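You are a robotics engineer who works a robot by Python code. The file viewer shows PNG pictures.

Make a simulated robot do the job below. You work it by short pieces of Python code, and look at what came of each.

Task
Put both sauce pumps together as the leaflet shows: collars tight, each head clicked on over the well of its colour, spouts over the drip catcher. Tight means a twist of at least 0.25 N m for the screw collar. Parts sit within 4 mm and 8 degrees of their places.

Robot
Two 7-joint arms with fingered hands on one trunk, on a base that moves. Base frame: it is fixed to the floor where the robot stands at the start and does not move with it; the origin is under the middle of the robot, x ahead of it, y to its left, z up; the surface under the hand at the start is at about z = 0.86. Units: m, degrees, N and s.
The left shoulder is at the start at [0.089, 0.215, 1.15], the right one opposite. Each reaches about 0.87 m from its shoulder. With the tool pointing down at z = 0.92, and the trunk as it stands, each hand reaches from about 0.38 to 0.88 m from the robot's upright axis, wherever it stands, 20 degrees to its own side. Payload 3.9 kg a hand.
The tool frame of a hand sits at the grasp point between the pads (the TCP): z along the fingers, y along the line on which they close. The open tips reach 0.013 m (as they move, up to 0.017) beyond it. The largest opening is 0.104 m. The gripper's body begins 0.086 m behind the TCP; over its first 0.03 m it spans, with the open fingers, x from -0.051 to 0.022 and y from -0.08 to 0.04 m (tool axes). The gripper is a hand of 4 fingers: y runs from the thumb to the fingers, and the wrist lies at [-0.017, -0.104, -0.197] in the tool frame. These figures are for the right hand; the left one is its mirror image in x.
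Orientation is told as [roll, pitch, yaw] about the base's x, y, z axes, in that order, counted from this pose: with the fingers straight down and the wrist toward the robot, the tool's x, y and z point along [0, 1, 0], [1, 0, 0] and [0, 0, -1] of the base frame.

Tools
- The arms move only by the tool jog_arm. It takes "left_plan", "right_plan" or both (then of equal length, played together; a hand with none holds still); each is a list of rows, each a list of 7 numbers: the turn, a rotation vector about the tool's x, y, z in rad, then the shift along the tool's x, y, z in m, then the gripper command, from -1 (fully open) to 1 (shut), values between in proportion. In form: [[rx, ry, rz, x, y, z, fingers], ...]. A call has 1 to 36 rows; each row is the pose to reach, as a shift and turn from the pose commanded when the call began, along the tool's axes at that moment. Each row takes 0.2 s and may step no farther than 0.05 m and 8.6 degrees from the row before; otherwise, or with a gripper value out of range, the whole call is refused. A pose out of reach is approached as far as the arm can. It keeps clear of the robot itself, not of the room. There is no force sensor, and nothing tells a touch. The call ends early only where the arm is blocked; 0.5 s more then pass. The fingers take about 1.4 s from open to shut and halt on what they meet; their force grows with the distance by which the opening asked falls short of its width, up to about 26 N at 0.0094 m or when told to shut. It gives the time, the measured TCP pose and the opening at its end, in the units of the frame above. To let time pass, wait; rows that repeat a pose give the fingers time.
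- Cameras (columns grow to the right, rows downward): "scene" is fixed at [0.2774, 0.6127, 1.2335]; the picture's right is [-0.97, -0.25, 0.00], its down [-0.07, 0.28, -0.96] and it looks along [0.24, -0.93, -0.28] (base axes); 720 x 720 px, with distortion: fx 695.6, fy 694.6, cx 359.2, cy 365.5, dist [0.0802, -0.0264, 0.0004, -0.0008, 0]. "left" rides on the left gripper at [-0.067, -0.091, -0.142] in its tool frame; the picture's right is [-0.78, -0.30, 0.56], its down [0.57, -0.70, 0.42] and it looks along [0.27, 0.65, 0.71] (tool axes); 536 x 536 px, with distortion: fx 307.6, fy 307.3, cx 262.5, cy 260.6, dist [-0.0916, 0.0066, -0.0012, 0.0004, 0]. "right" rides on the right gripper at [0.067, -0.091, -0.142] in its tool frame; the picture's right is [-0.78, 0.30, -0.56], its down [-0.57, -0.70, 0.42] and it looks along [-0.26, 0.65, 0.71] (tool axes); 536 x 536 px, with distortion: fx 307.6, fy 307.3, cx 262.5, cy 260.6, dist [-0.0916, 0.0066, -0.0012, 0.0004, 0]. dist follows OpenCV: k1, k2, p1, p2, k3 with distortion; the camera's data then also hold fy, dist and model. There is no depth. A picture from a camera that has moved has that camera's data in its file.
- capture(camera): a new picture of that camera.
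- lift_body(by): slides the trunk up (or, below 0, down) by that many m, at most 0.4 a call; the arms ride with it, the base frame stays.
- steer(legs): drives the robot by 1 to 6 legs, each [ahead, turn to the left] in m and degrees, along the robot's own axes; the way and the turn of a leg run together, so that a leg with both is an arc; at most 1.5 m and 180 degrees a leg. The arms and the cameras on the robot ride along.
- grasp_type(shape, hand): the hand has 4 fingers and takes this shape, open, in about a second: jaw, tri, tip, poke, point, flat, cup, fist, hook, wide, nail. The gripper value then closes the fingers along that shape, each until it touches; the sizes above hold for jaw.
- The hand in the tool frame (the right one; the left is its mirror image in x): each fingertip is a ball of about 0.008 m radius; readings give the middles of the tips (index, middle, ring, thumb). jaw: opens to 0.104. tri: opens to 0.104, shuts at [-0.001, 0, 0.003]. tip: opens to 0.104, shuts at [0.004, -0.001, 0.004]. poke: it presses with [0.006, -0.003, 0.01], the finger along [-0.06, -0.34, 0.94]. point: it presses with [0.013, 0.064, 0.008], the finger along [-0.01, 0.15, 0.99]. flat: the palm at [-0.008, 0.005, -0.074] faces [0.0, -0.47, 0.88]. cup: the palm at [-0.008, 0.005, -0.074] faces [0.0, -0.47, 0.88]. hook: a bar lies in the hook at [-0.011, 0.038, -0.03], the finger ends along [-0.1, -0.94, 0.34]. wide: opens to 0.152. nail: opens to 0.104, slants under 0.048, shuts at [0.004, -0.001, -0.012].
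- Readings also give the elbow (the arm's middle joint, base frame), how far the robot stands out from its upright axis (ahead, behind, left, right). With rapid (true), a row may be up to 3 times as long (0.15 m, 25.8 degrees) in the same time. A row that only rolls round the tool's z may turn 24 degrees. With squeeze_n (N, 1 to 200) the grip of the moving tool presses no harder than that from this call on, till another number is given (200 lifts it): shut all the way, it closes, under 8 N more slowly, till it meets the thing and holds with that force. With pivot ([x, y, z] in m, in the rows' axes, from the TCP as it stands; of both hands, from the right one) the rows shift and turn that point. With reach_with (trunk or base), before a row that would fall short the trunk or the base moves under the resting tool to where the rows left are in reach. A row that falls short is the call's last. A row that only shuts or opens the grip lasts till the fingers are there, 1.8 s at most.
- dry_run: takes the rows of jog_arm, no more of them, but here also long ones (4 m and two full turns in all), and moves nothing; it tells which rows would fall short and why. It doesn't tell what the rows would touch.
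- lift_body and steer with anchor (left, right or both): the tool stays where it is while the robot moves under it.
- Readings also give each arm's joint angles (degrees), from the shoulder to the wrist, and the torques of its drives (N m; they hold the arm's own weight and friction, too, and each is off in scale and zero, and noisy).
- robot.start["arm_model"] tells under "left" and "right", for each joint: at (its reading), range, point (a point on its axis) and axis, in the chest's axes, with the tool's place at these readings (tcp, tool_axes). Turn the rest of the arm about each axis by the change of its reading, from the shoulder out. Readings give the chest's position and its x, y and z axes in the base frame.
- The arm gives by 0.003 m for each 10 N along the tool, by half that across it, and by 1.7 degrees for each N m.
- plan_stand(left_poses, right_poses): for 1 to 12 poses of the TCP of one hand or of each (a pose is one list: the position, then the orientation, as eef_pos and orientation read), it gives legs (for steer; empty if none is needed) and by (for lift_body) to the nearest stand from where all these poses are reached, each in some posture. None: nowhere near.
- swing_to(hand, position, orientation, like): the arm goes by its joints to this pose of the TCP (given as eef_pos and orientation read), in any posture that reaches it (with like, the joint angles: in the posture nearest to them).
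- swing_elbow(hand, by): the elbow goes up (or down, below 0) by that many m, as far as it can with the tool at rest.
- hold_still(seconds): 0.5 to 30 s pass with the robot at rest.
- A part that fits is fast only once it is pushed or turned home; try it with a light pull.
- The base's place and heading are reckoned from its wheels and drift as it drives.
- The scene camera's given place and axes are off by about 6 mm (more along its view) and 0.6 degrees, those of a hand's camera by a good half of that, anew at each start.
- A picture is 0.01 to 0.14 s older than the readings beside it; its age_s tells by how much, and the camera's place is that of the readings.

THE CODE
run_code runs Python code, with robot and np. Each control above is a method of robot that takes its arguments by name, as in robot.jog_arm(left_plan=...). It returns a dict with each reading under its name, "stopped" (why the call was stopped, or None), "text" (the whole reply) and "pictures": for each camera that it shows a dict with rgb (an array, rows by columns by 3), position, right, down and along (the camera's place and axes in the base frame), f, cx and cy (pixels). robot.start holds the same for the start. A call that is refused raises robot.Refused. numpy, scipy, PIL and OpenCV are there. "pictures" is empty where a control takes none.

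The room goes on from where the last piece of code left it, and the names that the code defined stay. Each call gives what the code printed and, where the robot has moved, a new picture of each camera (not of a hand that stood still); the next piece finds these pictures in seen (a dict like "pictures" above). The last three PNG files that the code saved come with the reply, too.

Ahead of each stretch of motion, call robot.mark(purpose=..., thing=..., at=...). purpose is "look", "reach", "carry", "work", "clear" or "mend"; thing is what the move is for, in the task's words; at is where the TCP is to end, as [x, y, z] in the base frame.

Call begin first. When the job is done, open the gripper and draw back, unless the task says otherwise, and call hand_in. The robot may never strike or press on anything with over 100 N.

Request:
begin()

```text
The code runs in /workdir/runs/start0.
t: 0.0
left_eef_pos: [0.4902, -0.0615, 1.1947]
left_orientation: [0.0, 0.0, 0.0]
left_width: 0.1037
left_shape: jaw
left_fingertips: [[-0.0113, 0.0583, 0.003], [0.0115, 0.0611, 0.0032], [0.0347, 0.0597, 0.0001], [0.0004, -0.0604, 0.0014]]
left_joint angles: [113.7, 43.7, -62.9, 87.2, -97.0, 97.9, -112.6]
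left_joint torques: [16.08, 4.49, 10.47, -4.39, -0.04, -0.43, 0.17]
left_elbow: [0.3319, 0.2802, 1.2982]
right_eef_pos: [0.3841, -0.4698, 1.1059]
right_orientation: [0.1, 0.1, 0.1]
right_width: 0.1035
right_shape: jaw
right_fingertips: [[0.0121, 0.0585, 0.0024], [-0.0108, 0.059, 0.0034], [-0.0348, 0.0589, 0.0001], [-0.0003, -0.0598, 0.0024]]
right_joint angles: [-16.5, 69.8, 58.8, 128.2, 86.3, -99.7, 17.9]
right_joint torques: [4.73, 11.45, 6.0, 0.14, -0.98, 0.68, 0.02]
right_elbow: [0.0341, -0.5051, 1.0483]
trunk travel left (down, up): [-0.575, 0.365]
robot x, y, heading: [0.001, 0.0025, 0.0]
stands out: [0.567, 0.235, 0.348, 0.567]
chest position: [-0.0003, -0.0006, 1.1224]
chest axes: [[1.0, 0.0, -0.0001], [0.0, 1.0, 0.0002], [0.0001, -0.0002, 1.0]]
at 0 s; pictures: scene, right, left
```

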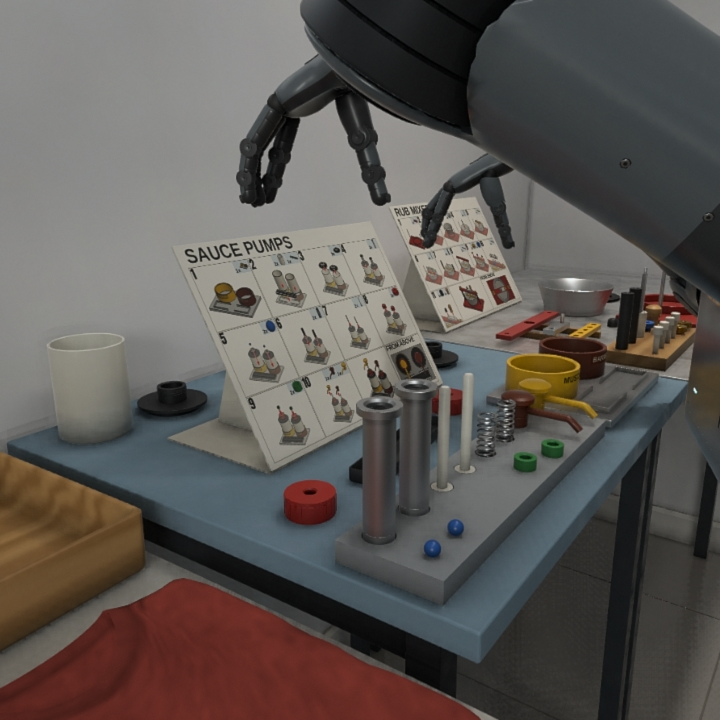

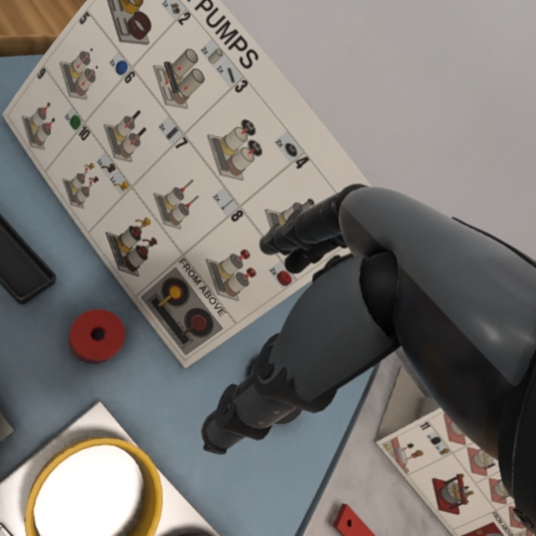

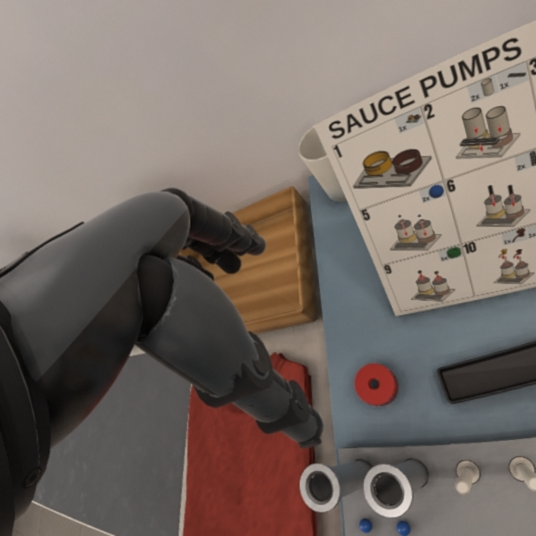

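```python
import cv2, json, os
from PIL import Image
print(robot.start.keys())
P=robot.start['pictures']
for k,v in P.items():
    print(k,{a:b for a,b in v.items() if a!='rgb'})
    Image.fromarray(v['rgb']).save(f's_{k}.png')
def crop(rgb,x0,y0,x1,y1,s,name):
    im=Image.fromarray(rgb[y0:y1,x0:x1]).resize((int((x1-x0)*s),int((y1-y0)*s)),Image.LANCZOS); im.save(name)
crop(P['scene']['rgb'],160,210,460,480,4,'a.png')
crop(P['right']['rgb'],0,0,380,380,3,'b.png')
crop(P['left']['rgb'],300,20,536,330,4,'c.png')
print(robot.start['arm_model'])
print(os.getcwd(), os.listdir('.'))
```

```text
dict_keys(['stopped', 'text', 't', 'left_eef_pos', 'left_orientation', 'left_width', 'left_shape', 'left_fingertips', 'left_joint angles', 'left_joint torques', 'left_elbow', 'right_eef_pos', 'right_orientation', 'right_width', 'right_shape', 'right_fingertips', 'right_joint angles', 'right_joint torques', 'right_elbow', 'trunk travel left (down, up)', 'robot x, y, heading', 'stands out', 'chest position', 'chest axes', 'pictures', 'arm_model'])
scene {'position': array([0.2774, 0.6127, 1.2335]), 'right': array([-0.969 , -0.2472,  0.    ]), 'down': array([-0.0704,  0.2758, -0.9586]), 'along': array([ 0.237 , -0.9289, -0.2847]), 'f': 695.6, 'cx': 359.2, 'cy': 365.5, 'fy': 694.6, 'dist': array([ 0.0802, -0.0264,  0.0004, -0.0008,  0.    ]), 'model': 'radial', 'age_s': 0.044}
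right {'position': array([ 0.2935, -0.4016,  1.2468]), 'right': array([ 0.2968, -0.7764,  0.556 ]), 'down': array([-0.7011, -0.5725, -0.4252]), 'along': array([ 0.6484, -0.2636, -0.7142]), 'f': 307.6, 'cx': 262.5, 'cy': 260.6, 'fy': 307.3, 'dist': array([-0.0916,  0.0066, -0.0012,  0.0004,  0.    ]), 'model': 'radial', 'age_s': 0.042}
left {'position': array([ 0.3993, -0.1286,  1.3379]), 'right': array([-0.2955, -0.7754, -0.558 ]), 'down': array([-0.7019,  0.5724, -0.4238]), 'along': array([ 0.648 ,  0.2664, -0.7135]), 'f': 307.6, 'cx': 262.5, 'cy': 260.6, 'fy': 307.3, 'dist': array([-0.0916,  0.0066, -0.0012,  0.0004,  0.    ]), 'model': 'radial', 'age_s': 0.044}
{'left': {'at': [113.69, 43.72, -62.9, 87.16, -96.99, 97.93, -112.59], 'range': [[-66.0, 170.0], [-23.0, 147.0], [-147.0, 147.0], [2.0, 144.0], [-164.0, 164.0], [-115.0, 115.0], [-172.0, 172.0]], 'point': [[0.0698, 0.1537, 0.0001], [0.0887, 0.2147, 0.0276], [0.1597, 0.2425, 0.0688], [0.3309, 0.2797, 0.1745], [0.3792, 0.1909, 0.2252], [0.3851, -0.0447, 0.2695], [0.4182, -0.0447, 0.2256]], 'axis': [[0.0, -0.9554, -0.2954], [-0.4019, -0.2705, 0.8748], [-0.8192, -0.3206, -0.4755], [0.5442, -0.1728, -0.821], [-0.2214, 0.9143, -0.3392], [0.737, 0.3846, 0.5558], [-0.6019, -0.0004, 0.7986]], 'slides': [False, False, False, False, False, False, False], 'tcp': [0.4896, -0.0614, 0.073], 'tool_axes': [[-0.0007, 1.0, 0.0001], [1.0, 0.0007, 0.0001], [0.0001, 0.0001, -1.0]]}, 'right': {'at': [-16.47, 69.81, 58.81, 128.2, 86.35, -99.66, 17.91], 'range': [[-66.0, 170.0], [-23.0, 147.0], [-147.0, 147.0], [2.0, 144.0], [-164.0, 164.0], [-115.0, 115.0], [-172.0, 172.0]], 'point': [[0.0698, -0.1534, 0.0001], [0.064, -0.2226, 0.0009], [0.0491, -0.3034, -0.0269], [0.0348, -0.5022, -0.073], [0.1141, -0.4973, 0.0074], [0.2795, -0.4856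, 0.1807], [0.3126, -0.4856, 0.1367]], 'axis': [[0.0, -0.9553, 0.2957], [-0.959, 0.0838, 0.2708], [-0.1721, -0.9312, -0.3212], [-0.7037, -0.1119, 0.7016], [0.6481, 0.3033, 0.6985], [0.2456, -0.9515, 0.1853], [0.6019, -0.0002, -0.7985]], 'slides': [False, False, False, False, False, False, False], 'tcp': [0.3839, -0.4689, -0.0159], 'tool_axes': [[0.0, 1.0, -0.0002], [1.0, 0.0, 0.0001], [0.0001, -0.0002, -1.0]]}}
/workdir/runs/start0 ['now.json', '.link', 's_left.png', '.new', 'a.png', '.mark', 'c.png', '.shown', 's_scene.png', 'printed.txt', 'pics', 's_right.png', 'b.png']
at 0 s; pictures: a.png, b.png, c.png
```

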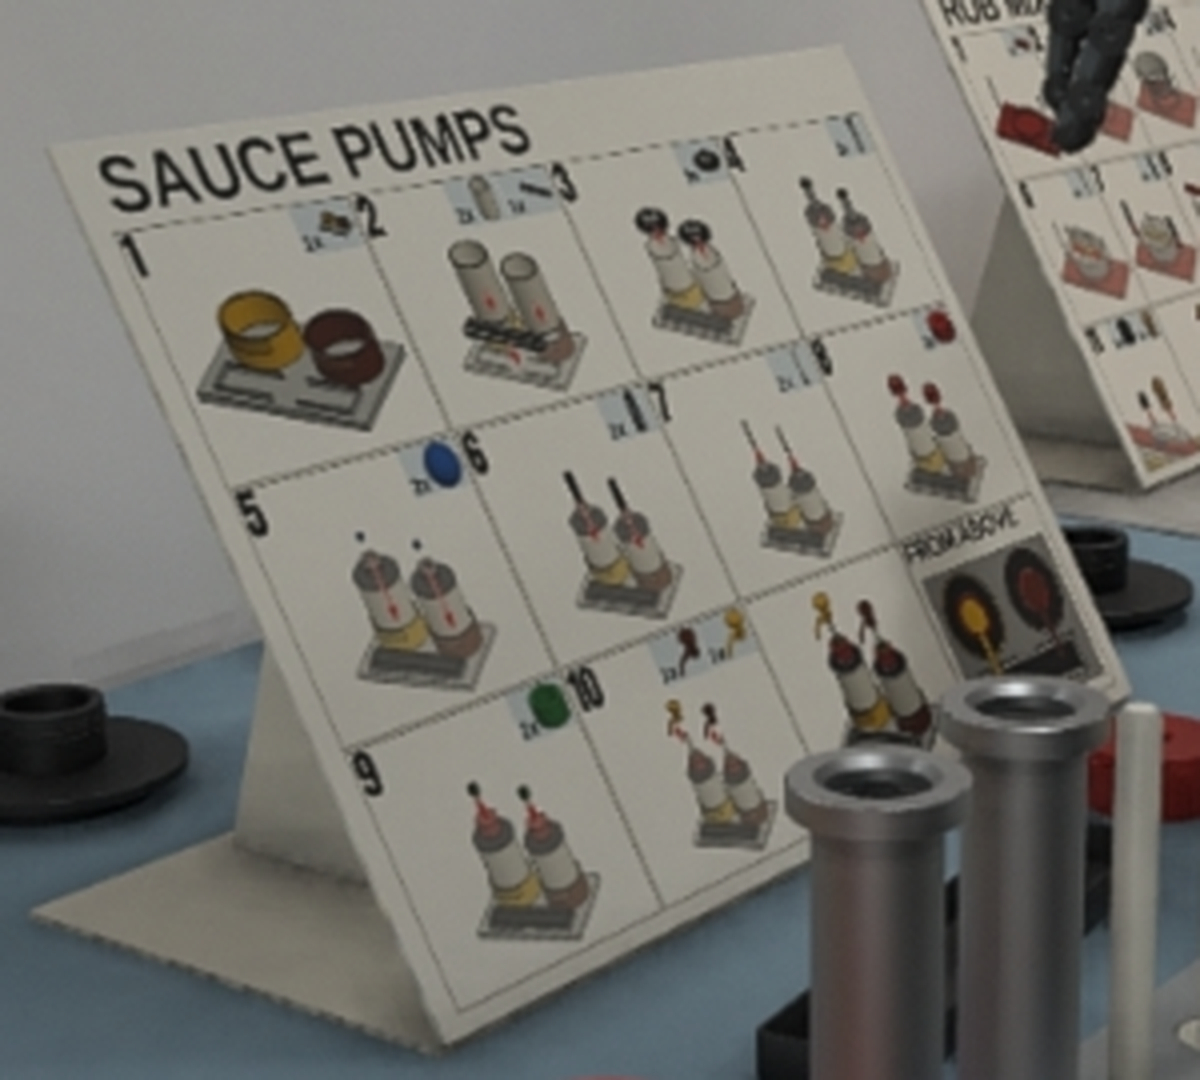

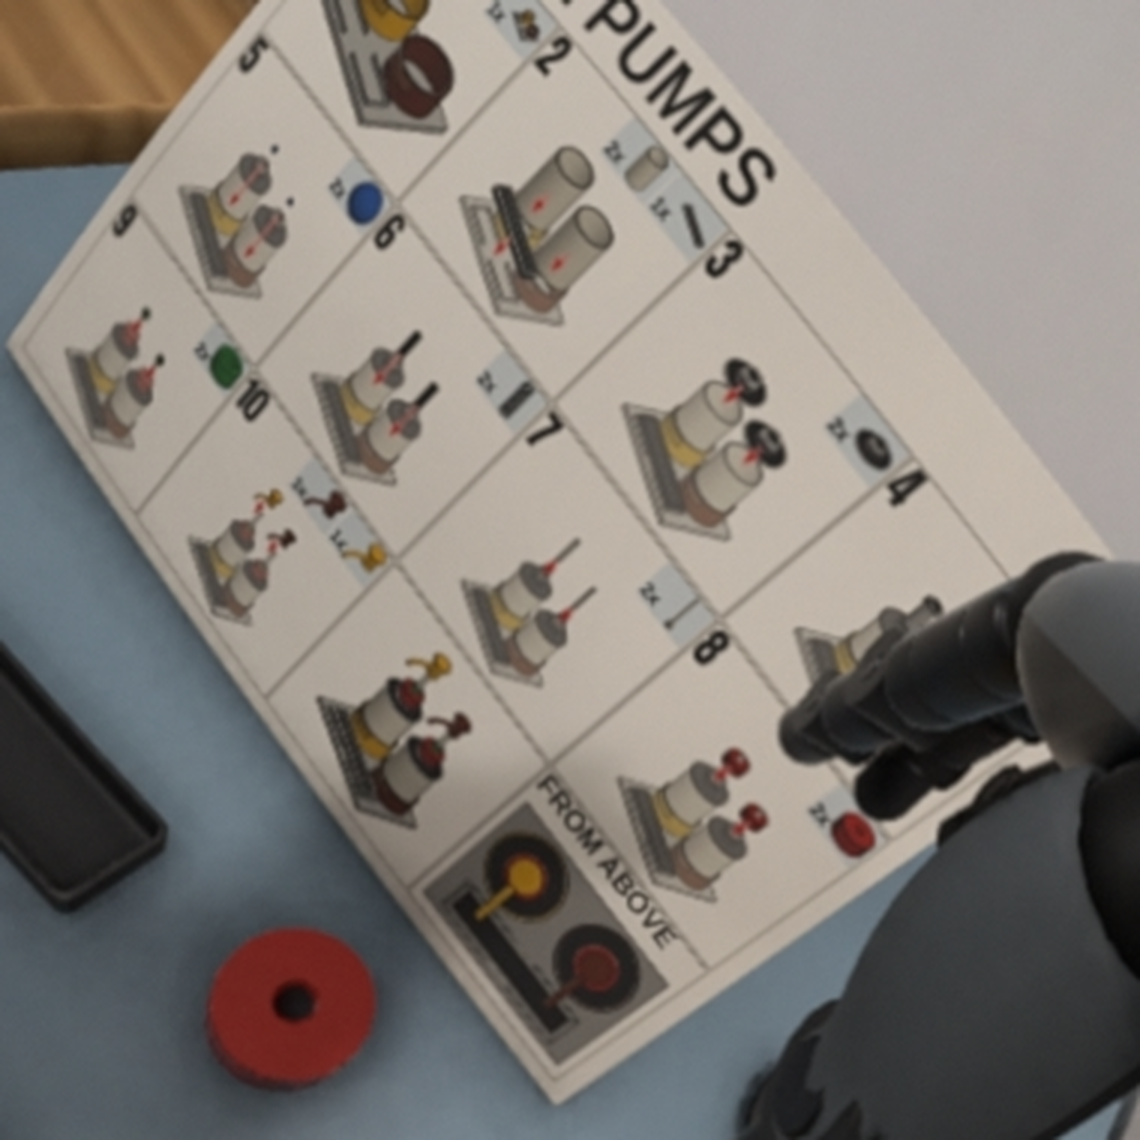

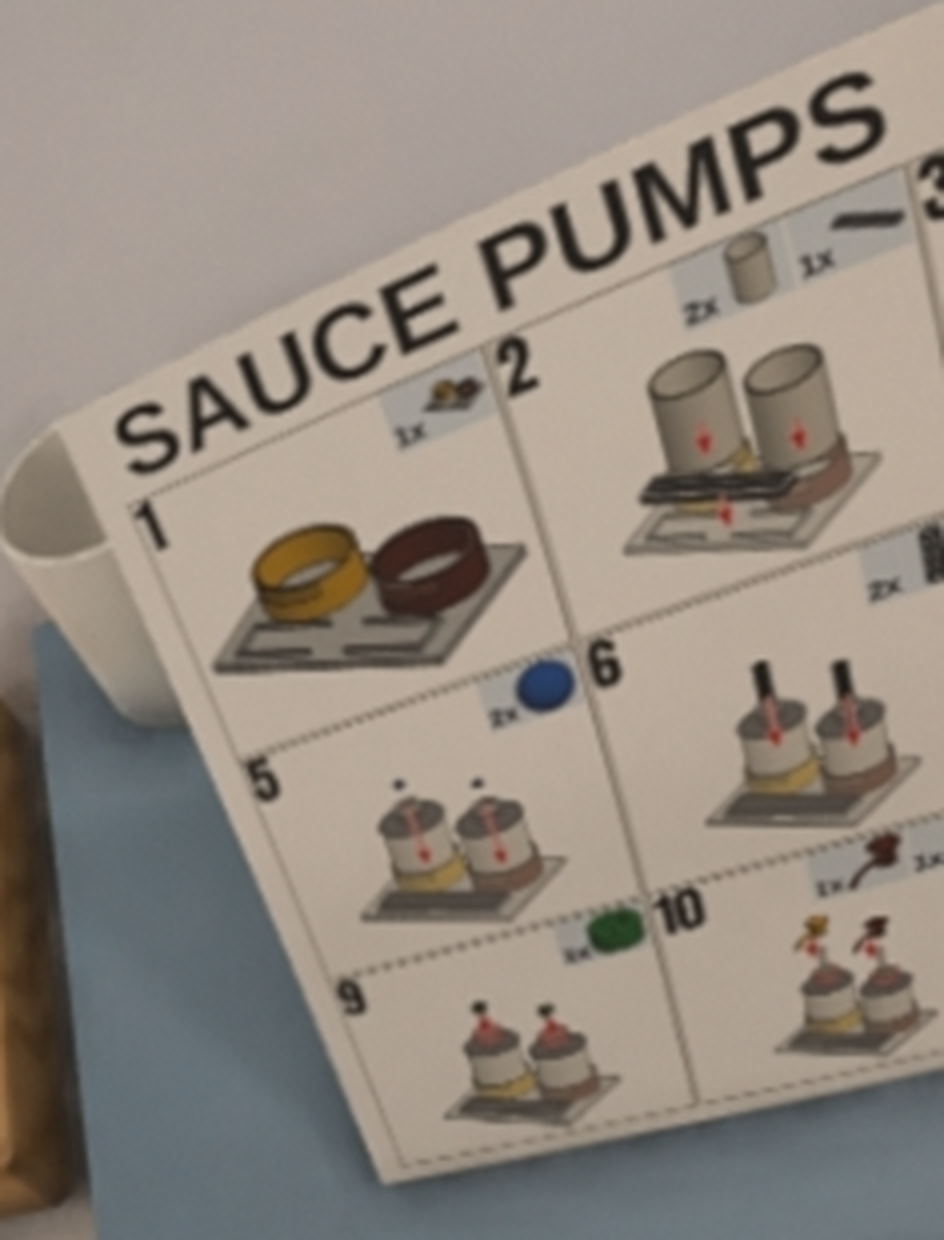

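```python
crop(P['scene']['rgb'],320,320,700,620,3.5,'a.png')
crop(P['scene']['rgb'],480,320,700,490,6,'b.png')
crop(P['scene']['rgb'],0,300,340,540,4,'c.png')
```

```text
at 0 s; pictures: a.png, b.png, c.png
```

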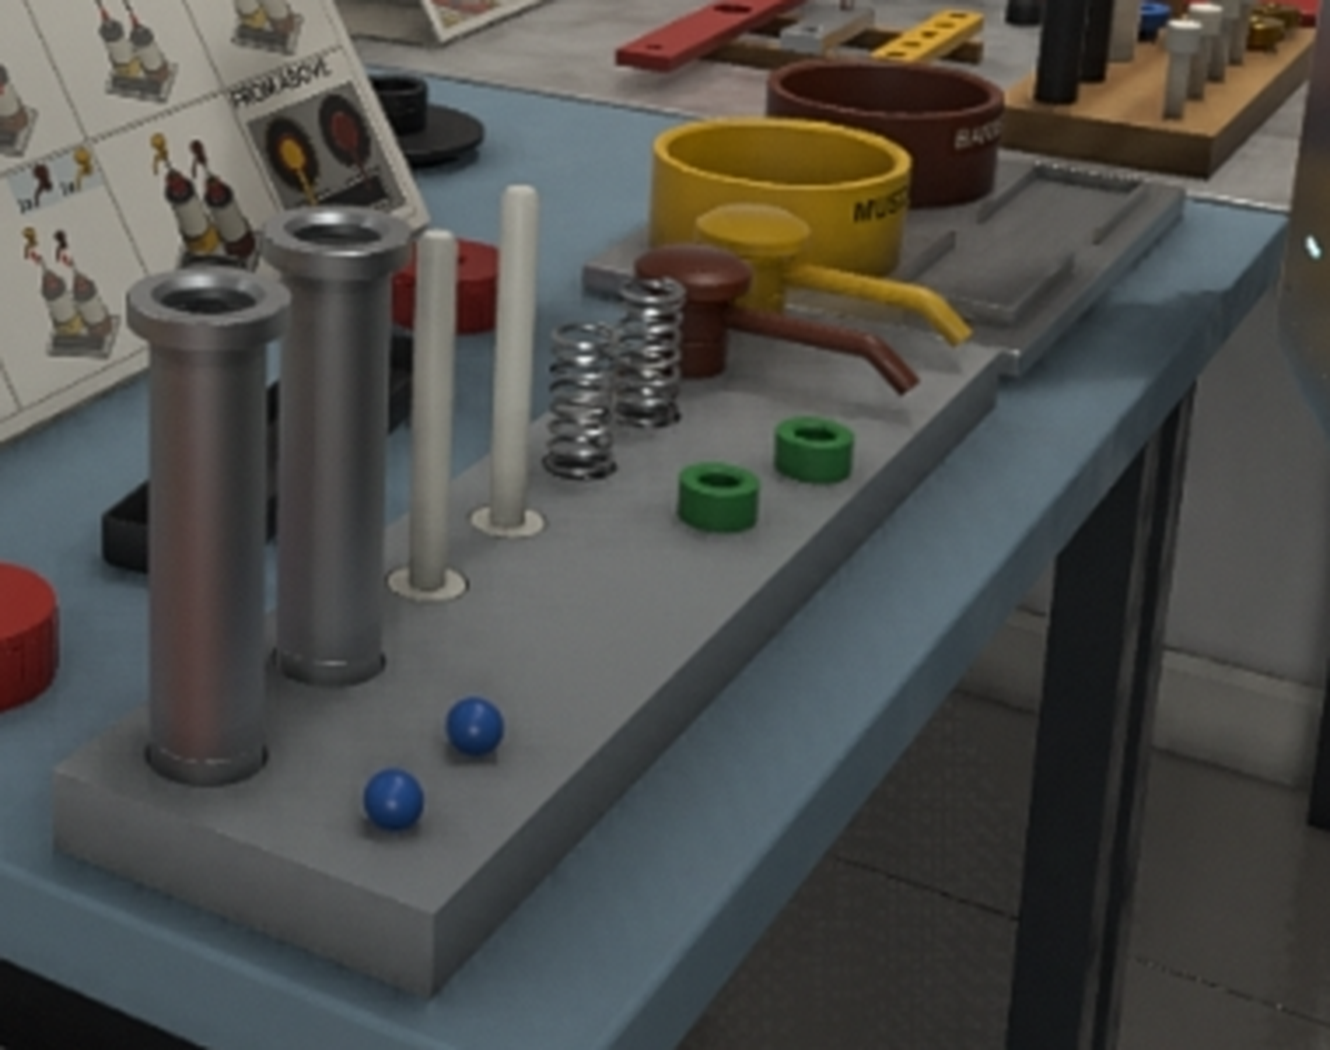

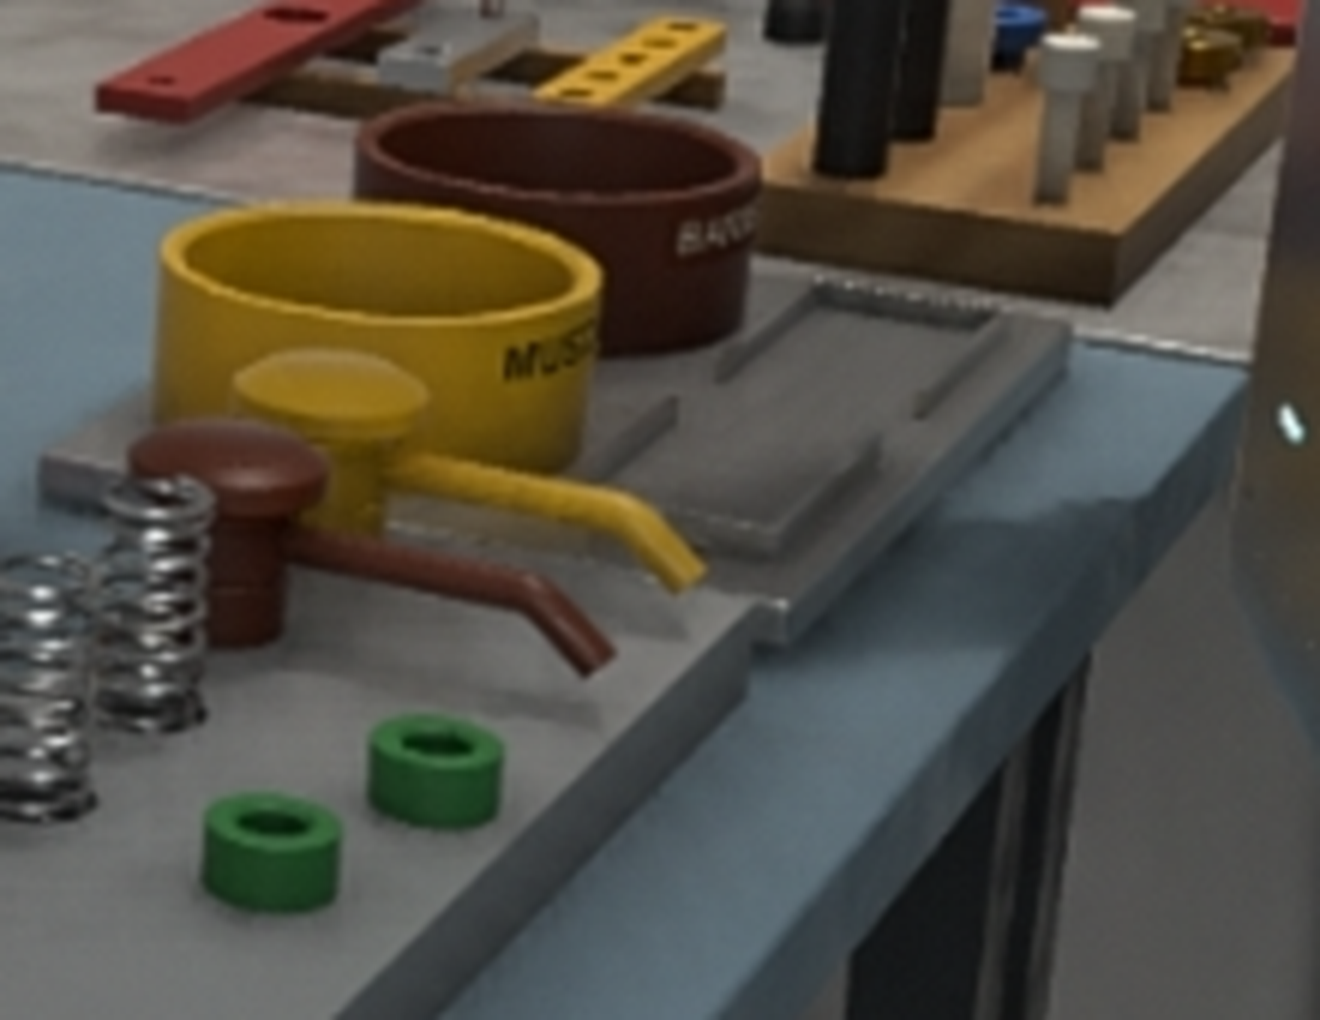

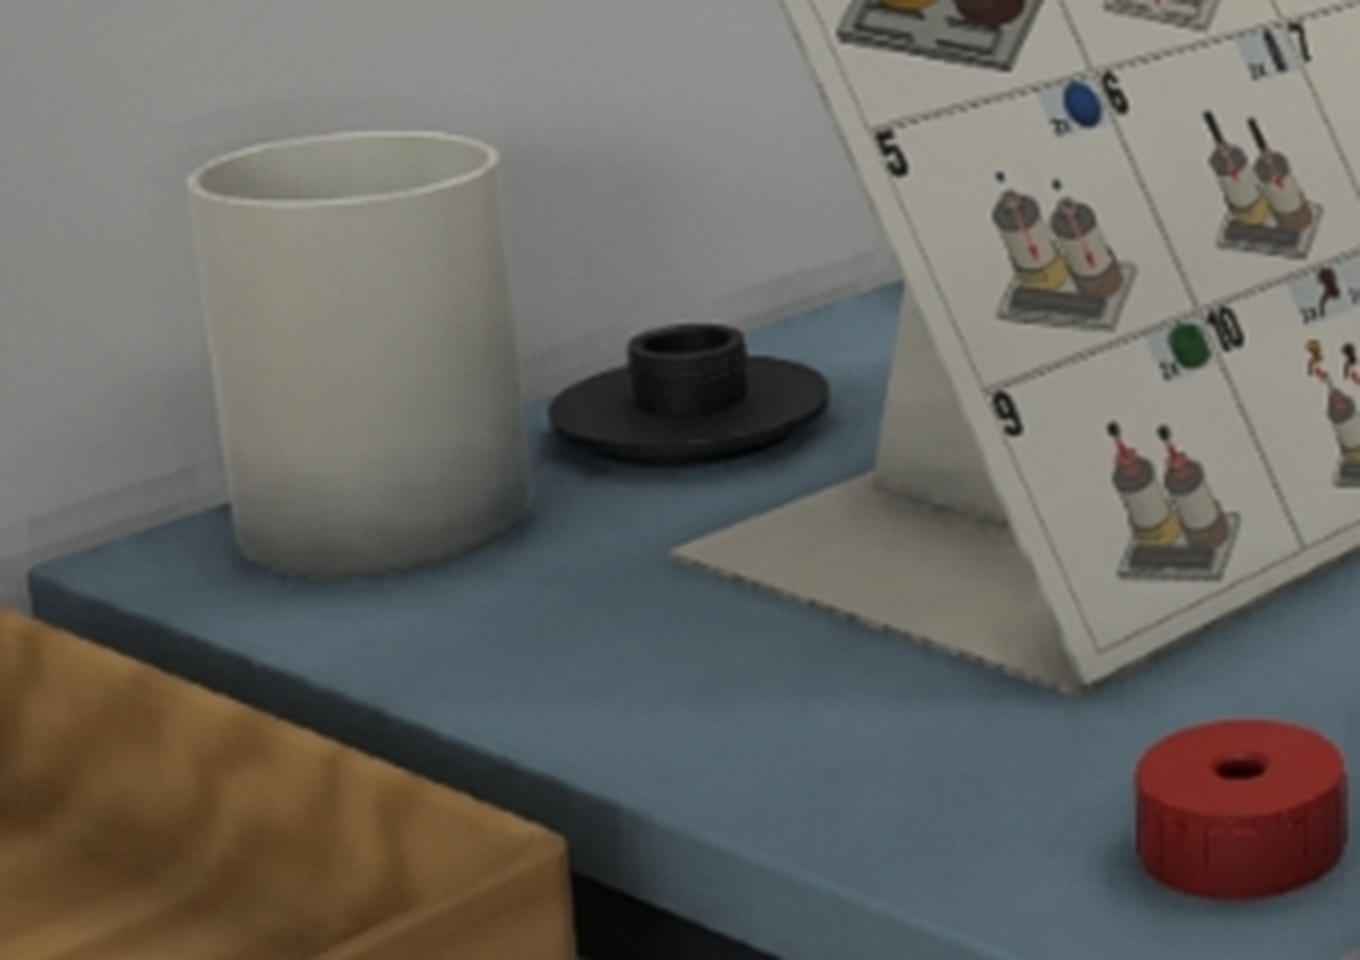

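```python
from scipy.spatial.transform import Rotation as Rot
from scipy.optimize import least_squares
np.set_printoptions(precision=4,suppress=True,linewidth=150)
def Kof(c): return np.array([[c['f'],0,c['cx']],[0,c['fy'],c['cy']],[0,0,1.]])
def Rof(c):
    R=np.array([c['right'],c['down'],c['along']],float)
    u,s,vt=np.linalg.svd(R); return u@vt
def ray(c,uv):
    p=cv2.undistortPointsIter(np.array(uv,float).reshape(-1,1,2),Kof(c),np.array(c['dist'],float),None,None,(3,50,1e-10)).reshape(-1,2)
    d=np.c_[p,np.ones(len(p))]@Rof(c)
    d/=np.linalg.norm(d,axis=1,keepdims=True)
    return d[0] if np.ndim(uv)==1 else d
def proj(c,X):
    X=np.array(X,float); one=X.ndim==1
    Xc=(X.reshape(-1,3)-c['position'])@Rof(c).T
    x=Xc[:,0]/Xc[:,2]; y=Xc[:,1]/Xc[:,2]; k1,k2,p1,p2,k3=c['dist']
    r2=x*x+y*y; f=1+k1*r2+k2*r2**2+k3*r2**3
    xd=x*f+2*p1*x*y+p2*(r2+2*x*x); yd=y*f+p1*(r2+2*y*y)+2*p2*x*y
    uv=np.c_[c['f']*xd+c['cx'],c['fy']*yd+c['cy']]
    return uv[0] if one else uv
def onz(c,uv,z):
    d=ray(c,uv); o=np.array(c['position'])
    if d.ndim==1: return o+d*(z-o[2])/d[2]
    return o+d*((z-o[2])/d[:,2])[:,None]
def tri(*obs):
    A=np.zeros((3,3));b=np.zeros(3)
    for c,uv in obs:
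        d=ray(c,uv);M=np.eye(3)-np.outer(d,d);A+=M;b+=M@c['position']
    X=np.linalg.solve(A,b)
    return X,[np.round(proj(c,X)-np.array(uv),1).tolist() for c,uv in obs]
S=P['scene'];L=P['left'];R_=P['right']
print('collarL top',tri((S,(310.5,491.5)),(L,(374,384))))
print('collarR top',tri((S,(448,394)),(R_,(97.5,333.5))))
print('tube1 top',tri((S,(379.7,405)),(L,(319.5,487.5))))
print('tube2 top',tri((S,(416.5,386.5)),(L,(387.5,489.5))))
print('ball1',tri((S,(432.5,548.5)),(L,(366,525.5))))
print('ball2',tri((S,(455.5,527.5)),(L,(403.5,528.5))))
print('piston1 top',tri((S,(444.5,386)),(L,(463,487.5))))
print('leaflet BL',tri((S,(270,471)),(L,(396,315)),(R_,(3,114))))
print('leaflet TL',tri((S,(172,246)),(L,(314,125))))
print('leaflet BR',tri((S,(442.5,384)),(R_,(185,367))))
for n,uv in dict(tblFL=(481,632),tblBL=(8,444),tblFR=(688,382),jarfoot=(95,432),lid=(172,404),lid2=(432,362),baseFL=(610,427),baseFR=(658,383),baseBL=(487,404),trayFL=(444,603),trayBL=(336,560),trayFR=(604,436)).items():
    print(n,onz(S,uv,0.86))
```

```text
collarL top (array([ 0.4999, -0.0408,  0.8864]), [[-1.1, -0.3], [0.6, 0.7]])
collarR top (array([ 0.3933, -0.3931,  0.8899]), [[0.8, 0.3], [0.7, -1.1]])
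tube1 top (array([0.4087, 0.0271, 1.0178]), [[-1.4, -0.2], [0.8, 1.3]])
tube2 top (array([ 0.3859, -0.0335,  1.018 ]), [[-2.0, -0.1], [1.4, 2.2]])
ball1 (array([0.3543, 0.0482, 0.8906]), [[-2.3, -0.1], [1.0, 1.7]])
ball2 (array([0.3383, 0.0066, 0.8913]), [[-2.2, 0.0], [1.1, 1.9]])
piston1 top (array([ 0.3647, -0.0887,  1.0025]), [[-1.5, 0.1], [1.3, 1.8]])
leaflet BL (array([ 0.5745, -0.1154,  0.8674]), [[0.7, 0.3], [-0.1, 1.3], [1.9, -0.7]])
leaflet TL (array([ 0.7129, -0.1704,  1.1279]), [[1.1, 1.2], [-1.3, -1.1]])
leaflet BR (array([ 0.4161, -0.5013,  0.8699]), [[0.5, 0.2], [0.4, -0.7]])
tblFL [0.302  0.1126 0.86  ]
tblBL [ 0.9547 -0.1289  0.86  ]
tblFR [ 0.0148 -0.6496  0.86  ]
jarfoot [ 0.8684 -0.1935  0.86  ]
lid [ 0.8222 -0.3254  0.86  ]
lid2 [ 0.4589 -0.6634  0.86  ]
baseFL [ 0.1606 -0.3933  0.86  ]
baseFR [ 0.0645 -0.6308  0.86  ]
baseBL [ 0.3388 -0.4481  0.86  ]
trayFL [0.3363 0.0821 0.86  ]
trayBL [0.4464 0.041  0.86  ]
trayFR [ 0.1716 -0.3553  0.86  ]
at 0 s; pictures: none, as the robot has not moved
```

```python
lib = r'''
import numpy as np, cv2
from scipy.spatial.transform import Rotation as Rot
R0=np.array([[0,1,0],[1,0,0],[0,0,-1.]]).T
def ori2R(o): return Rot.from_euler('xyz',o,degrees=True).as_matrix()@R0
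def R2ori(R): return Rot.from_matrix(R@R0.T).as_euler('xyz',degrees=True)
def rv(v): return Rot.from_rotvec(v).as_matrix()
def Rz(a): return rv([0,0,np.radians(a)])
'''
exec(lib)
AM=robot.start['arm_model']
def skew(a): return np.array([[0,-a[2],a[1]],[a[2],0,-a[0]],[-a[1],a[0],0]])
ARM={}
for h in AM:
    m=AM[h]; ax=np.array(m['axis']);ax/=np.linalg.norm(ax,axis=1,keepdims=True)
    ARM[h]=dict(at=np.array(m['at']),rng=np.array(m['range']),pt=np.array(m['point']),ax=ax,tcp=np.array(m['tcp']),R=np.array(m['tool_axes']).T,K=[skew(a) for a in ax])
def fk(h,q):
    m=ARM[h];R=np.eye(3);t=np.zeros(3);pts=[];axs=[]
    d=np.radians(np.array(q)-m['at'])
    for i in range(7):
        pts.append(R@m['pt'][i]+t);axs.append(R@m['ax'][i])
        K=m['K'][i];Ri=np.eye(3)+np.sin(d[i])*K+(1-np.cos(d[i]))*K@K
        t=R@(m['pt'][i]-Ri@m['pt'][i])+t;R=R@Ri
    return R@m['tcp']+t,R@m['R'],np.array(pts),np.array(axs)
def ik(h,p,R,q0,it=80,marg=3):
    q=np.array(q0,float);lo=ARM[h]['rng'][:,0]+marg;hi=ARM[h]['rng'][:,1]-marg
    for k in range(it):
        pp,RR,pts,axs=fk(h,q)
        e=np.r_[p-pp,0.25*Rot.from_matrix(R@RR.T).as_rotvec()]
        if np.linalg.norm(e)<2e-4:break
        J=np.r_[np.cross(axs,pp-pts).T,0.25*axs.T]
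        w=np.ones(7)
        for _ in range(3):
            Jw=J*w;dq=w*(Jw.T@np.linalg.solve(Jw@Jw.T+4e-4*np.eye(6),e))
            bad=((q<=lo+1e-6)&(dq<0))|((q>=hi-1e-6)&(dq>0))
            if not bad.any():break
            w[bad]=0
        dq=np.degrees(dq);s=max(1,np.abs(dq).max()/15)
        q=np.clip(q+dq/s,lo,hi)
    return q,np.linalg.norm(e)
for h in ARM:
    m=ARM[h];print(h,[round(float(np.linalg.norm(m['pt'][i+1]-m['pt'][i])),3) for i in range(6)])
    print(fk(h,np.zeros(7)))
TA=-20.6
def tb(X):
    X=np.array(X,float);return X@Rz(TA)
def bt(U): return Rz(TA)@np.array(U,float)
for z in (0.86,0.866):
  for n,uv in dict(tblFL=(481,632),tblBL=(8,444),tblFR=(688,382),jarL=(59,437),jarR=(132,428),lid=(172,404),lid2=(432,362),baseFL=(610,427),baseFR=(658,383),baseBL=(487,404),trayFL=(444,603),trayBL=(336,560),trayFR=(604,436),lfoot=(167,438)).items():
    print(n,tb(onz(S,uv,z)))
print(tri((S,(86,342)),(L,(322,140))))
```

```text
left [0.07, 0.087, 0.205, 0.113, 0.24, 0.055]
(array([ 0.035 ,  0.2682, -0.8497]), array([[-0.    ,  0.7987, -0.6017],
       [ 1.    ,  0.0002,  0.0002],
       [ 0.0002, -0.6017, -0.7987]]), array([[ 0.0698,  0.1537,  0.0001],
       [ 0.0698,  0.2232,  0.    ],
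       [ 0.0698,  0.2232, -0.0867],
       [ 0.0995,  0.2233, -0.2891],
       [ 0.0697,  0.2233, -0.3982],
       [ 0.0698,  0.2849, -0.6299],
       [ 0.0698,  0.2849, -0.6849]]), array([[ 0.    , -0.9554, -0.2954],
       [ 1.    , -0.0001,  0.0001],
       [-0.0001,  0.0001,  1.    ],
       [ 0.    , -1.    ,  0.    ],
       [-0.0001,  0.    ,  1.    ],
       [ 0.    , -1.    , -0.    ],
       [-0.0002, -0.0001,  1.    ]]))
right [0.069, 0.087, 0.205, 0.113, 0.24, 0.055]
(array([ 0.0348, -0.268 , -0.8497]), array([[ 0.    ,  0.7986, -0.6018],
       [ 1.    , -0.0002, -0.0002],
       [-0.0002, -0.6018, -0.7986]]), array([[ 0.0698, -0.1534,  0.0001],
       [ 0.0698, -0.2228,  0.0001],
       [ 0.0698, -0.2229, -0.0866],
       [ 0.0996, -0.2229, -0.289 ],
       [ 0.0698, -0.223 , -0.3981],
       [ 0.0698, -0.2847, -0.6299],
       [ 0.0697, -0.2847, -0.6849]]), array([[ 0.    , -0.9553,  0.2957],
       [-1.    , -0.    , -0.    ],
       [ 0.    , -0.0001, -1.    ],
       [ 0.    , -1.    ,  0.0002],
       [-0.    , -0.0002, -1.    ],
       [ 0.    , -1.    ,  0.0002],
       [ 0.    , -0.0003, -1.    ]]))
tblFL [0.2431 0.2117 0.86  ]
tblBL [0.939  0.2153 0.86  ]
tblFR [ 0.2424 -0.6028  0.86  ]
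jarL [0.9056 0.1632 0.86  ]
jarR [0.8509 0.0857 0.86  ]
lid [ 0.8841 -0.0154  0.86  ]
lid2 [ 0.663  -0.4596  0.86  ]
baseFL [ 0.2888 -0.3117  0.86  ]
baseFR [ 0.2823 -0.5678  0.86  ]
baseBL [ 0.4748 -0.3002  0.86  ]
trayFL [0.2859 0.1952 0.86  ]
trayBL [0.4034 0.1954 0.86  ]
trayFR [ 0.2856 -0.2722  0.86  ]
lfoot [0.7801 0.0827 0.86  ]
tblFL [0.2399 0.219  0.866 ]
tblBL [0.9246 0.2226 0.866 ]
tblFR [ 0.2392 -0.5824  0.866 ]
jarL [0.8917 0.1714 0.866 ]
jarR [0.8379 0.0951 0.866 ]
lid [ 0.8706 -0.0043  0.866 ]
lid2 [ 0.653  -0.4414  0.866 ]
baseFL [ 0.2848 -0.2959  0.866 ]
baseFR [ 0.2785 -0.5479  0.866 ]
baseBL [ 0.4679 -0.2846  0.866 ]
trayFL [0.282  0.2028 0.866 ]
trayBL [0.3976 0.2031 0.866 ]
trayFR [ 0.2817 -0.257   0.866 ]
lfoot [0.7683 0.0921 0.866 ]
(array([ 0.8618, -0.189 ,  0.992 ]), [[0.9, 0.8], [-0.7, -0.6]])
at 0 s; pictures: none, as the robot has not moved
```

```python
def ps(left=None,right=None):
    kw={}
    if left: kw['left_poses']=[[float(x) for x in p] for p in left]
    if right: kw['right_poses']=[[float(x) for x in p] for p in right]
    try:
        r=robot.plan_stand(**kw); return r['text']
    except Exception as e: return repr(e)
for u,v,z,yaw in [(0.83,0.126,0.975,-45),(0.875,-0.01,0.885,-60),(0.875,-0.01,0.885,-90),(0.875,-0.01,0.885,0),(1.1,-0.01,0.885,0)]:
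    print(u,v,z,yaw,ps(left=[list(bt([u,v,z]))+[0,0,yaw+TA]]))
```

```text
0.83 0.126 0.975 -45 legs: [[0.0, -45.0], [0.2121, 0.0], [0.0, 30.0]]
by: 0.0
0.875 -0.01 0.885 -60 legs: [[0.0, -56.3], [0.2704, 0.0], [0.0, 26.3]]
by: 0.0
0.875 -0.01 0.885 -90 legs: [[0.0, -45.0], [0.2121, 0.0], [0.0, -15.0]]
by: 0.0
0.875 -0.01 0.885 0 legs: [[0.0, -56.3], [0.2704, 0.0], [0.0, 41.3]]
by: 0.0
1.1 -0.01 0.885 0 legs: [[0.0, -45.0], [0.2121, 0.0], [0.0, -15.0]]
by: 0.0
at 0 s; pictures: scene
```

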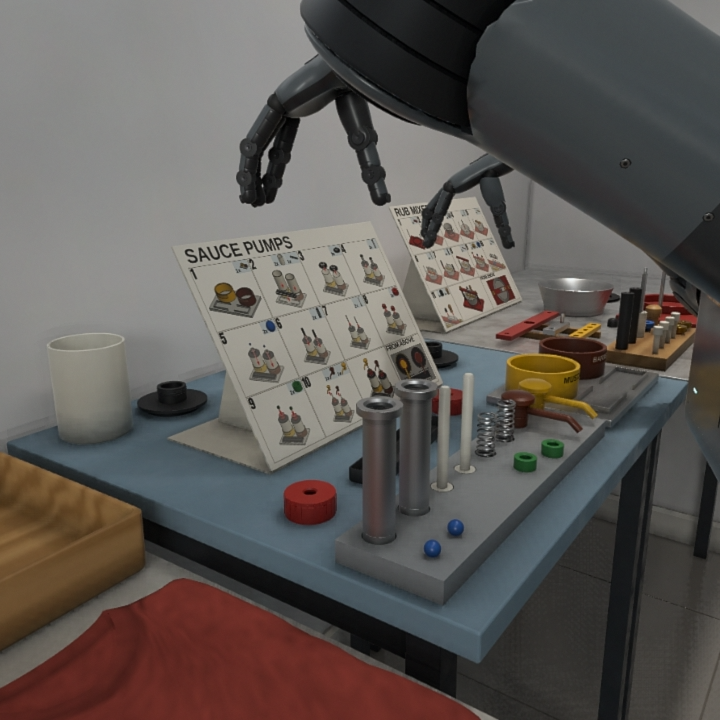

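```python
for u,v,z,yaw in [(1.2,-0.1,0.885,0),(1.3,-0.1,0.885,0),(1.5,-0.1,0.885,0),(1.8,-0.1,0.885,0)]:
    print(u,v,z,yaw,ps(left=[list(bt([u,v,z]))+[0,0,yaw+TA]]))
print(robot.start['text'][:3000])
```

```text
1.2 -0.1 0.885 0 legs: None
by: None
1.3 -0.1 0.885 0 legs: None
by: None
1.5 -0.1 0.885 0 legs: None
by: None
1.8 -0.1 0.885 0 legs: None
by: None
t: 0.0
left_eef_pos: [0.4902, -0.0615, 1.1947]
left_orientation: [0.0, 0.0, 0.0]
left_width: 0.1037
left_shape: jaw
left_fingertips: [[-0.0113, 0.0583, 0.003], [0.0115, 0.0611, 0.0032], [0.0347, 0.0597, 0.0001], [0.0004, -0.0604, 0.0014]]
left_joint angles: [113.7, 43.7, -62.9, 87.2, -97.0, 97.9, -112.6]
left_joint torques: [16.08, 4.49, 10.47, -4.39, -0.04, -0.43, 0.17]
left_elbow: [0.3319, 0.2802, 1.2982]
right_eef_pos: [0.3841, -0.4698, 1.1059]
right_orientation: [0.1, 0.1, 0.1]
right_width: 0.1035
right_shape: jaw
right_fingertips: [[0.0121, 0.0585, 0.0024], [-0.0108, 0.059, 0.0034], [-0.0348, 0.0589, 0.0001], [-0.0003, -0.0598, 0.0024]]
right_joint angles: [-16.5, 69.8, 58.8, 128.2, 86.3, -99.7, 17.9]
right_joint torques: [4.73, 11.45, 6.0, 0.14, -0.98, 0.68, 0.02]
right_elbow: [0.0341, -0.5051, 1.0483]
trunk travel left (down, up): [-0.575, 0.365]
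robot x, y, heading: [0.001, 0.0025, 0.0]
stands out: [0.567, 0.235, 0.348, 0.567]
chest position: [-0.0003, -0.0006, 1.1224]
chest axes: [[1.0, 0.0, -0.0001], [0.0, 1.0, 0.0002], [0.0001, -0.0002, 1.0]]
at 0 s; pictures: scene
```

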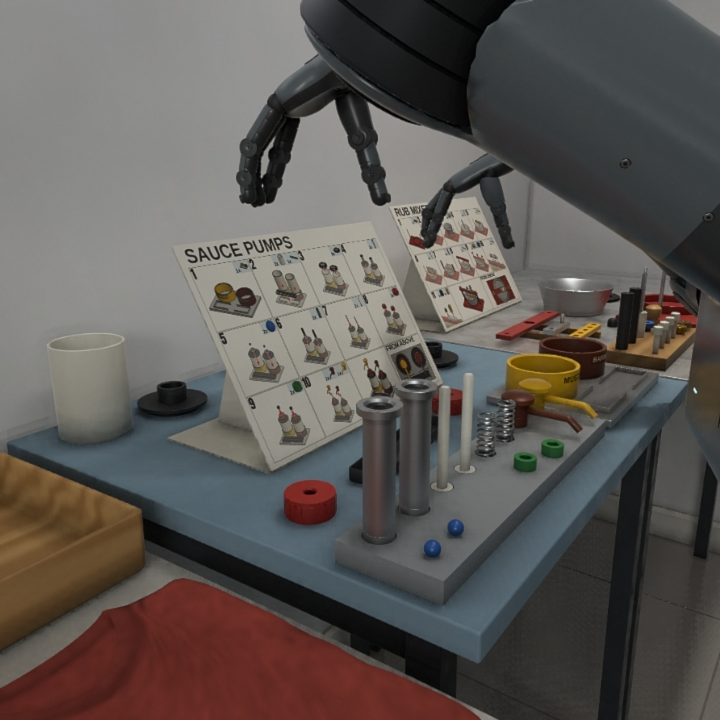

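```python
def standof(r):
    if r.get('legs') is None: return None
    x=np.array([0.,0]);h=0
    for a,t in r['legs']:
        h+=t; x+=a*np.array([np.cos(np.radians(h)),np.sin(np.radians(h))])
    return np.round(tb([x[0],x[1],0])[:2],3),round(h-TA,1),r['by']
for u,v,z,yaw in [(-1.5,0,0.9,180),(-2.0,0,0.9,180),(0.5,-1.5,1.0,0),(0.5,1.5,1.0,0),(1.0,-0.1,0.885,0),(1.05,-0.1,0.885,0),(1.1,-0.1,0.885,0),(1.13,-0.1,0.885,0),(1.16,-0.1,0.885,0),(1.05,0.3,0.885,0),(1.1,0.3,0.885,0)]:
    r=robot.plan_stand(left_poses=[[float(x) for x in list(bt([u,v,z]))+[0,0,yaw+TA]]])
    print(u,v,z,yaw,standof(r))
```

```text
-1.5 0 0.9 180 (array([-0.895, -0.176]), 20.6, 0.0)
-2.0 0 0.9 180 (array([-1.167,  0.123]), 110.6, 0.1)
0.5 -1.5 1.0 0 (array([ 0.142, -1.229]), 5.6, 0.0)
0.5 1.5 1.0 0 (array([0.158, 0.86 ]), 20.6, 0.0)
1.0 -0.1 0.885 0 (array([ 0.193, -0.088]), -39.4, 0.0)
1.05 -0.1 0.885 0 (array([ 0.193, -0.088]), -39.4, 0.0)
1.1 -0.1 0.885 0 (array([ 0.193, -0.088]), -39.4, 0.0)
1.13 -0.1 0.885 0 None
1.16 -0.1 0.885 0 None
1.05 0.3 0.885 0 None
1.1 0.3 0.885 0 None
at 0 s; pictures: scene
```

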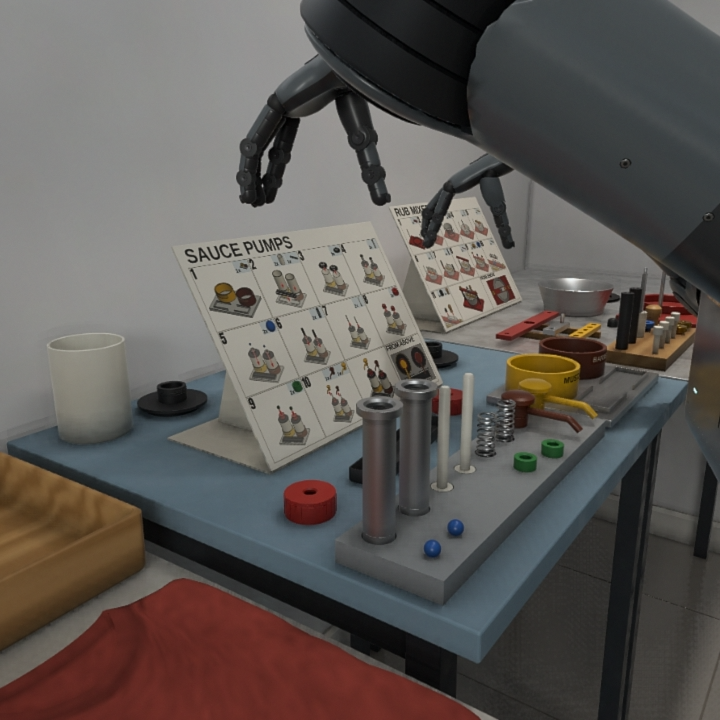

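```python
import pickle,time
from scipy.spatial.transform import Slerp
LOG=[]   # pictures
def keep(c,cam,tag,st=None):
    c=dict(c);c['cam']=cam;c['tag']=tag
    if st is not None and cam!='scene':
        c['eef']=(np.array(st[cam+'_eef_pos']),np.array(st[cam+'_orientation']));c['tips']=np.array(st[cam+'_fingertips'])
    c['base']=None if st is None else np.array(st['robot x, y, heading'])
    LOG.append(c);c['i']=len(LOG)-1;return c
ST=dict(robot.start)
S=keep(P['scene'],'scene','start',ST);L=keep(P['left'],'left','start',ST);R_=keep(P['right'],'right','start',ST)
def upd(r):
    for k,v in r.items():
        if k not in('pictures',): ST[k]=v
    return r
def cap(cam,tag=''):
    r=upd(robot.capture(camera=cam));return keep(r['pictures'][cam],cam,tag,ST)
def meas(h): return np.array(ST[h+'_eef_pos'],float),ori2R(ST[h+'_orientation'])
CMD={h:(np.array(ST[h+'_eef_pos']),ori2R([0,0,0])) for h in('left','right')}
GRIP={'left':-1.,'right':-1.}
from PIL import ImageDraw
def zoom(c,x0,y0,x1,y1,s,name,polys=(),pts=(),grid=10,gain=1.0,gamma=1.0):
    rgb=c['rgb'] if isinstance(c,dict) else c
    M=np.array([[s,0,(0.5-x0)*s-0.5],[0,s,(0.5-y0)*s-0.5]])
    a=cv2.warpAffine(rgb,M,(int((x1-x0)*s),int((y1-y0)*s)),flags=cv2.INTER_CUBIC)
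    a=(np.clip((a/255.)**gamma*gain,0,1)*255).astype(np.uint8).copy()
    T=lambda uv:(np.array(uv,float)+0.5-[x0,y0])*s-0.5
    cols=[(0,255,0),(255,0,255),(0,255,255),(255,255,0),(255,128,0)]
    for i,p in enumerate(polys):
        cv2.polylines(a,[np.round(T(p)*16).astype(np.int32)],False,cols[i%5],1,cv2.LINE_AA,4)
    for i,p in enumerate(pts):
        q=T(p);cv2.drawMarker(a,(int(round(q[0])),int(round(q[1]))),cols[i%5],cv2.MARKER_CROSS,9,1)
    if grid:
        for x in range(int(np.ceil(x0/grid))*grid,int(x1),grid):
            X=int(T((x,0))[0]);cv2.line(a,(X,0),(X,8),(255,255,0),1);cv2.putText(a,str(x),(X-12,20),0,0.38,(255,255,0),1,cv2.LINE_AA)
        for y in range(int(np.ceil(y0/grid))*grid,int(y1),grid):
            Y=int(T((0,y))[1]);cv2.line(a,(0,Y),(8,Y),(255,255,0),1);cv2.putText(a,str(y),(10,Y+4),0,0.38,(255,255,0),1,cv2.LINE_AA)
    if name: Image.fromarray(a).save(name)
    return a
zoom(L,290,330,536,536,5,'a.png',gamma=0.7)
zoom(R_,0,200,240,536,4,'b.png',gamma=0.7)
zoom(S,330,360,480,500,7,'c.png',gamma=0.6)
r=robot.capture(camera='right');print(r.keys());print(r['pictures']['right']['position'],r['right_eef_pos'] if 'right_eef_pos' in r else None)
```

```text
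dict_keys(['stopped', 'text', 'taken', 'pictures'])
[ 0.2935 -0.4016  1.2468] None
at 0 s; pictures: a.png, b.png, c.png
```

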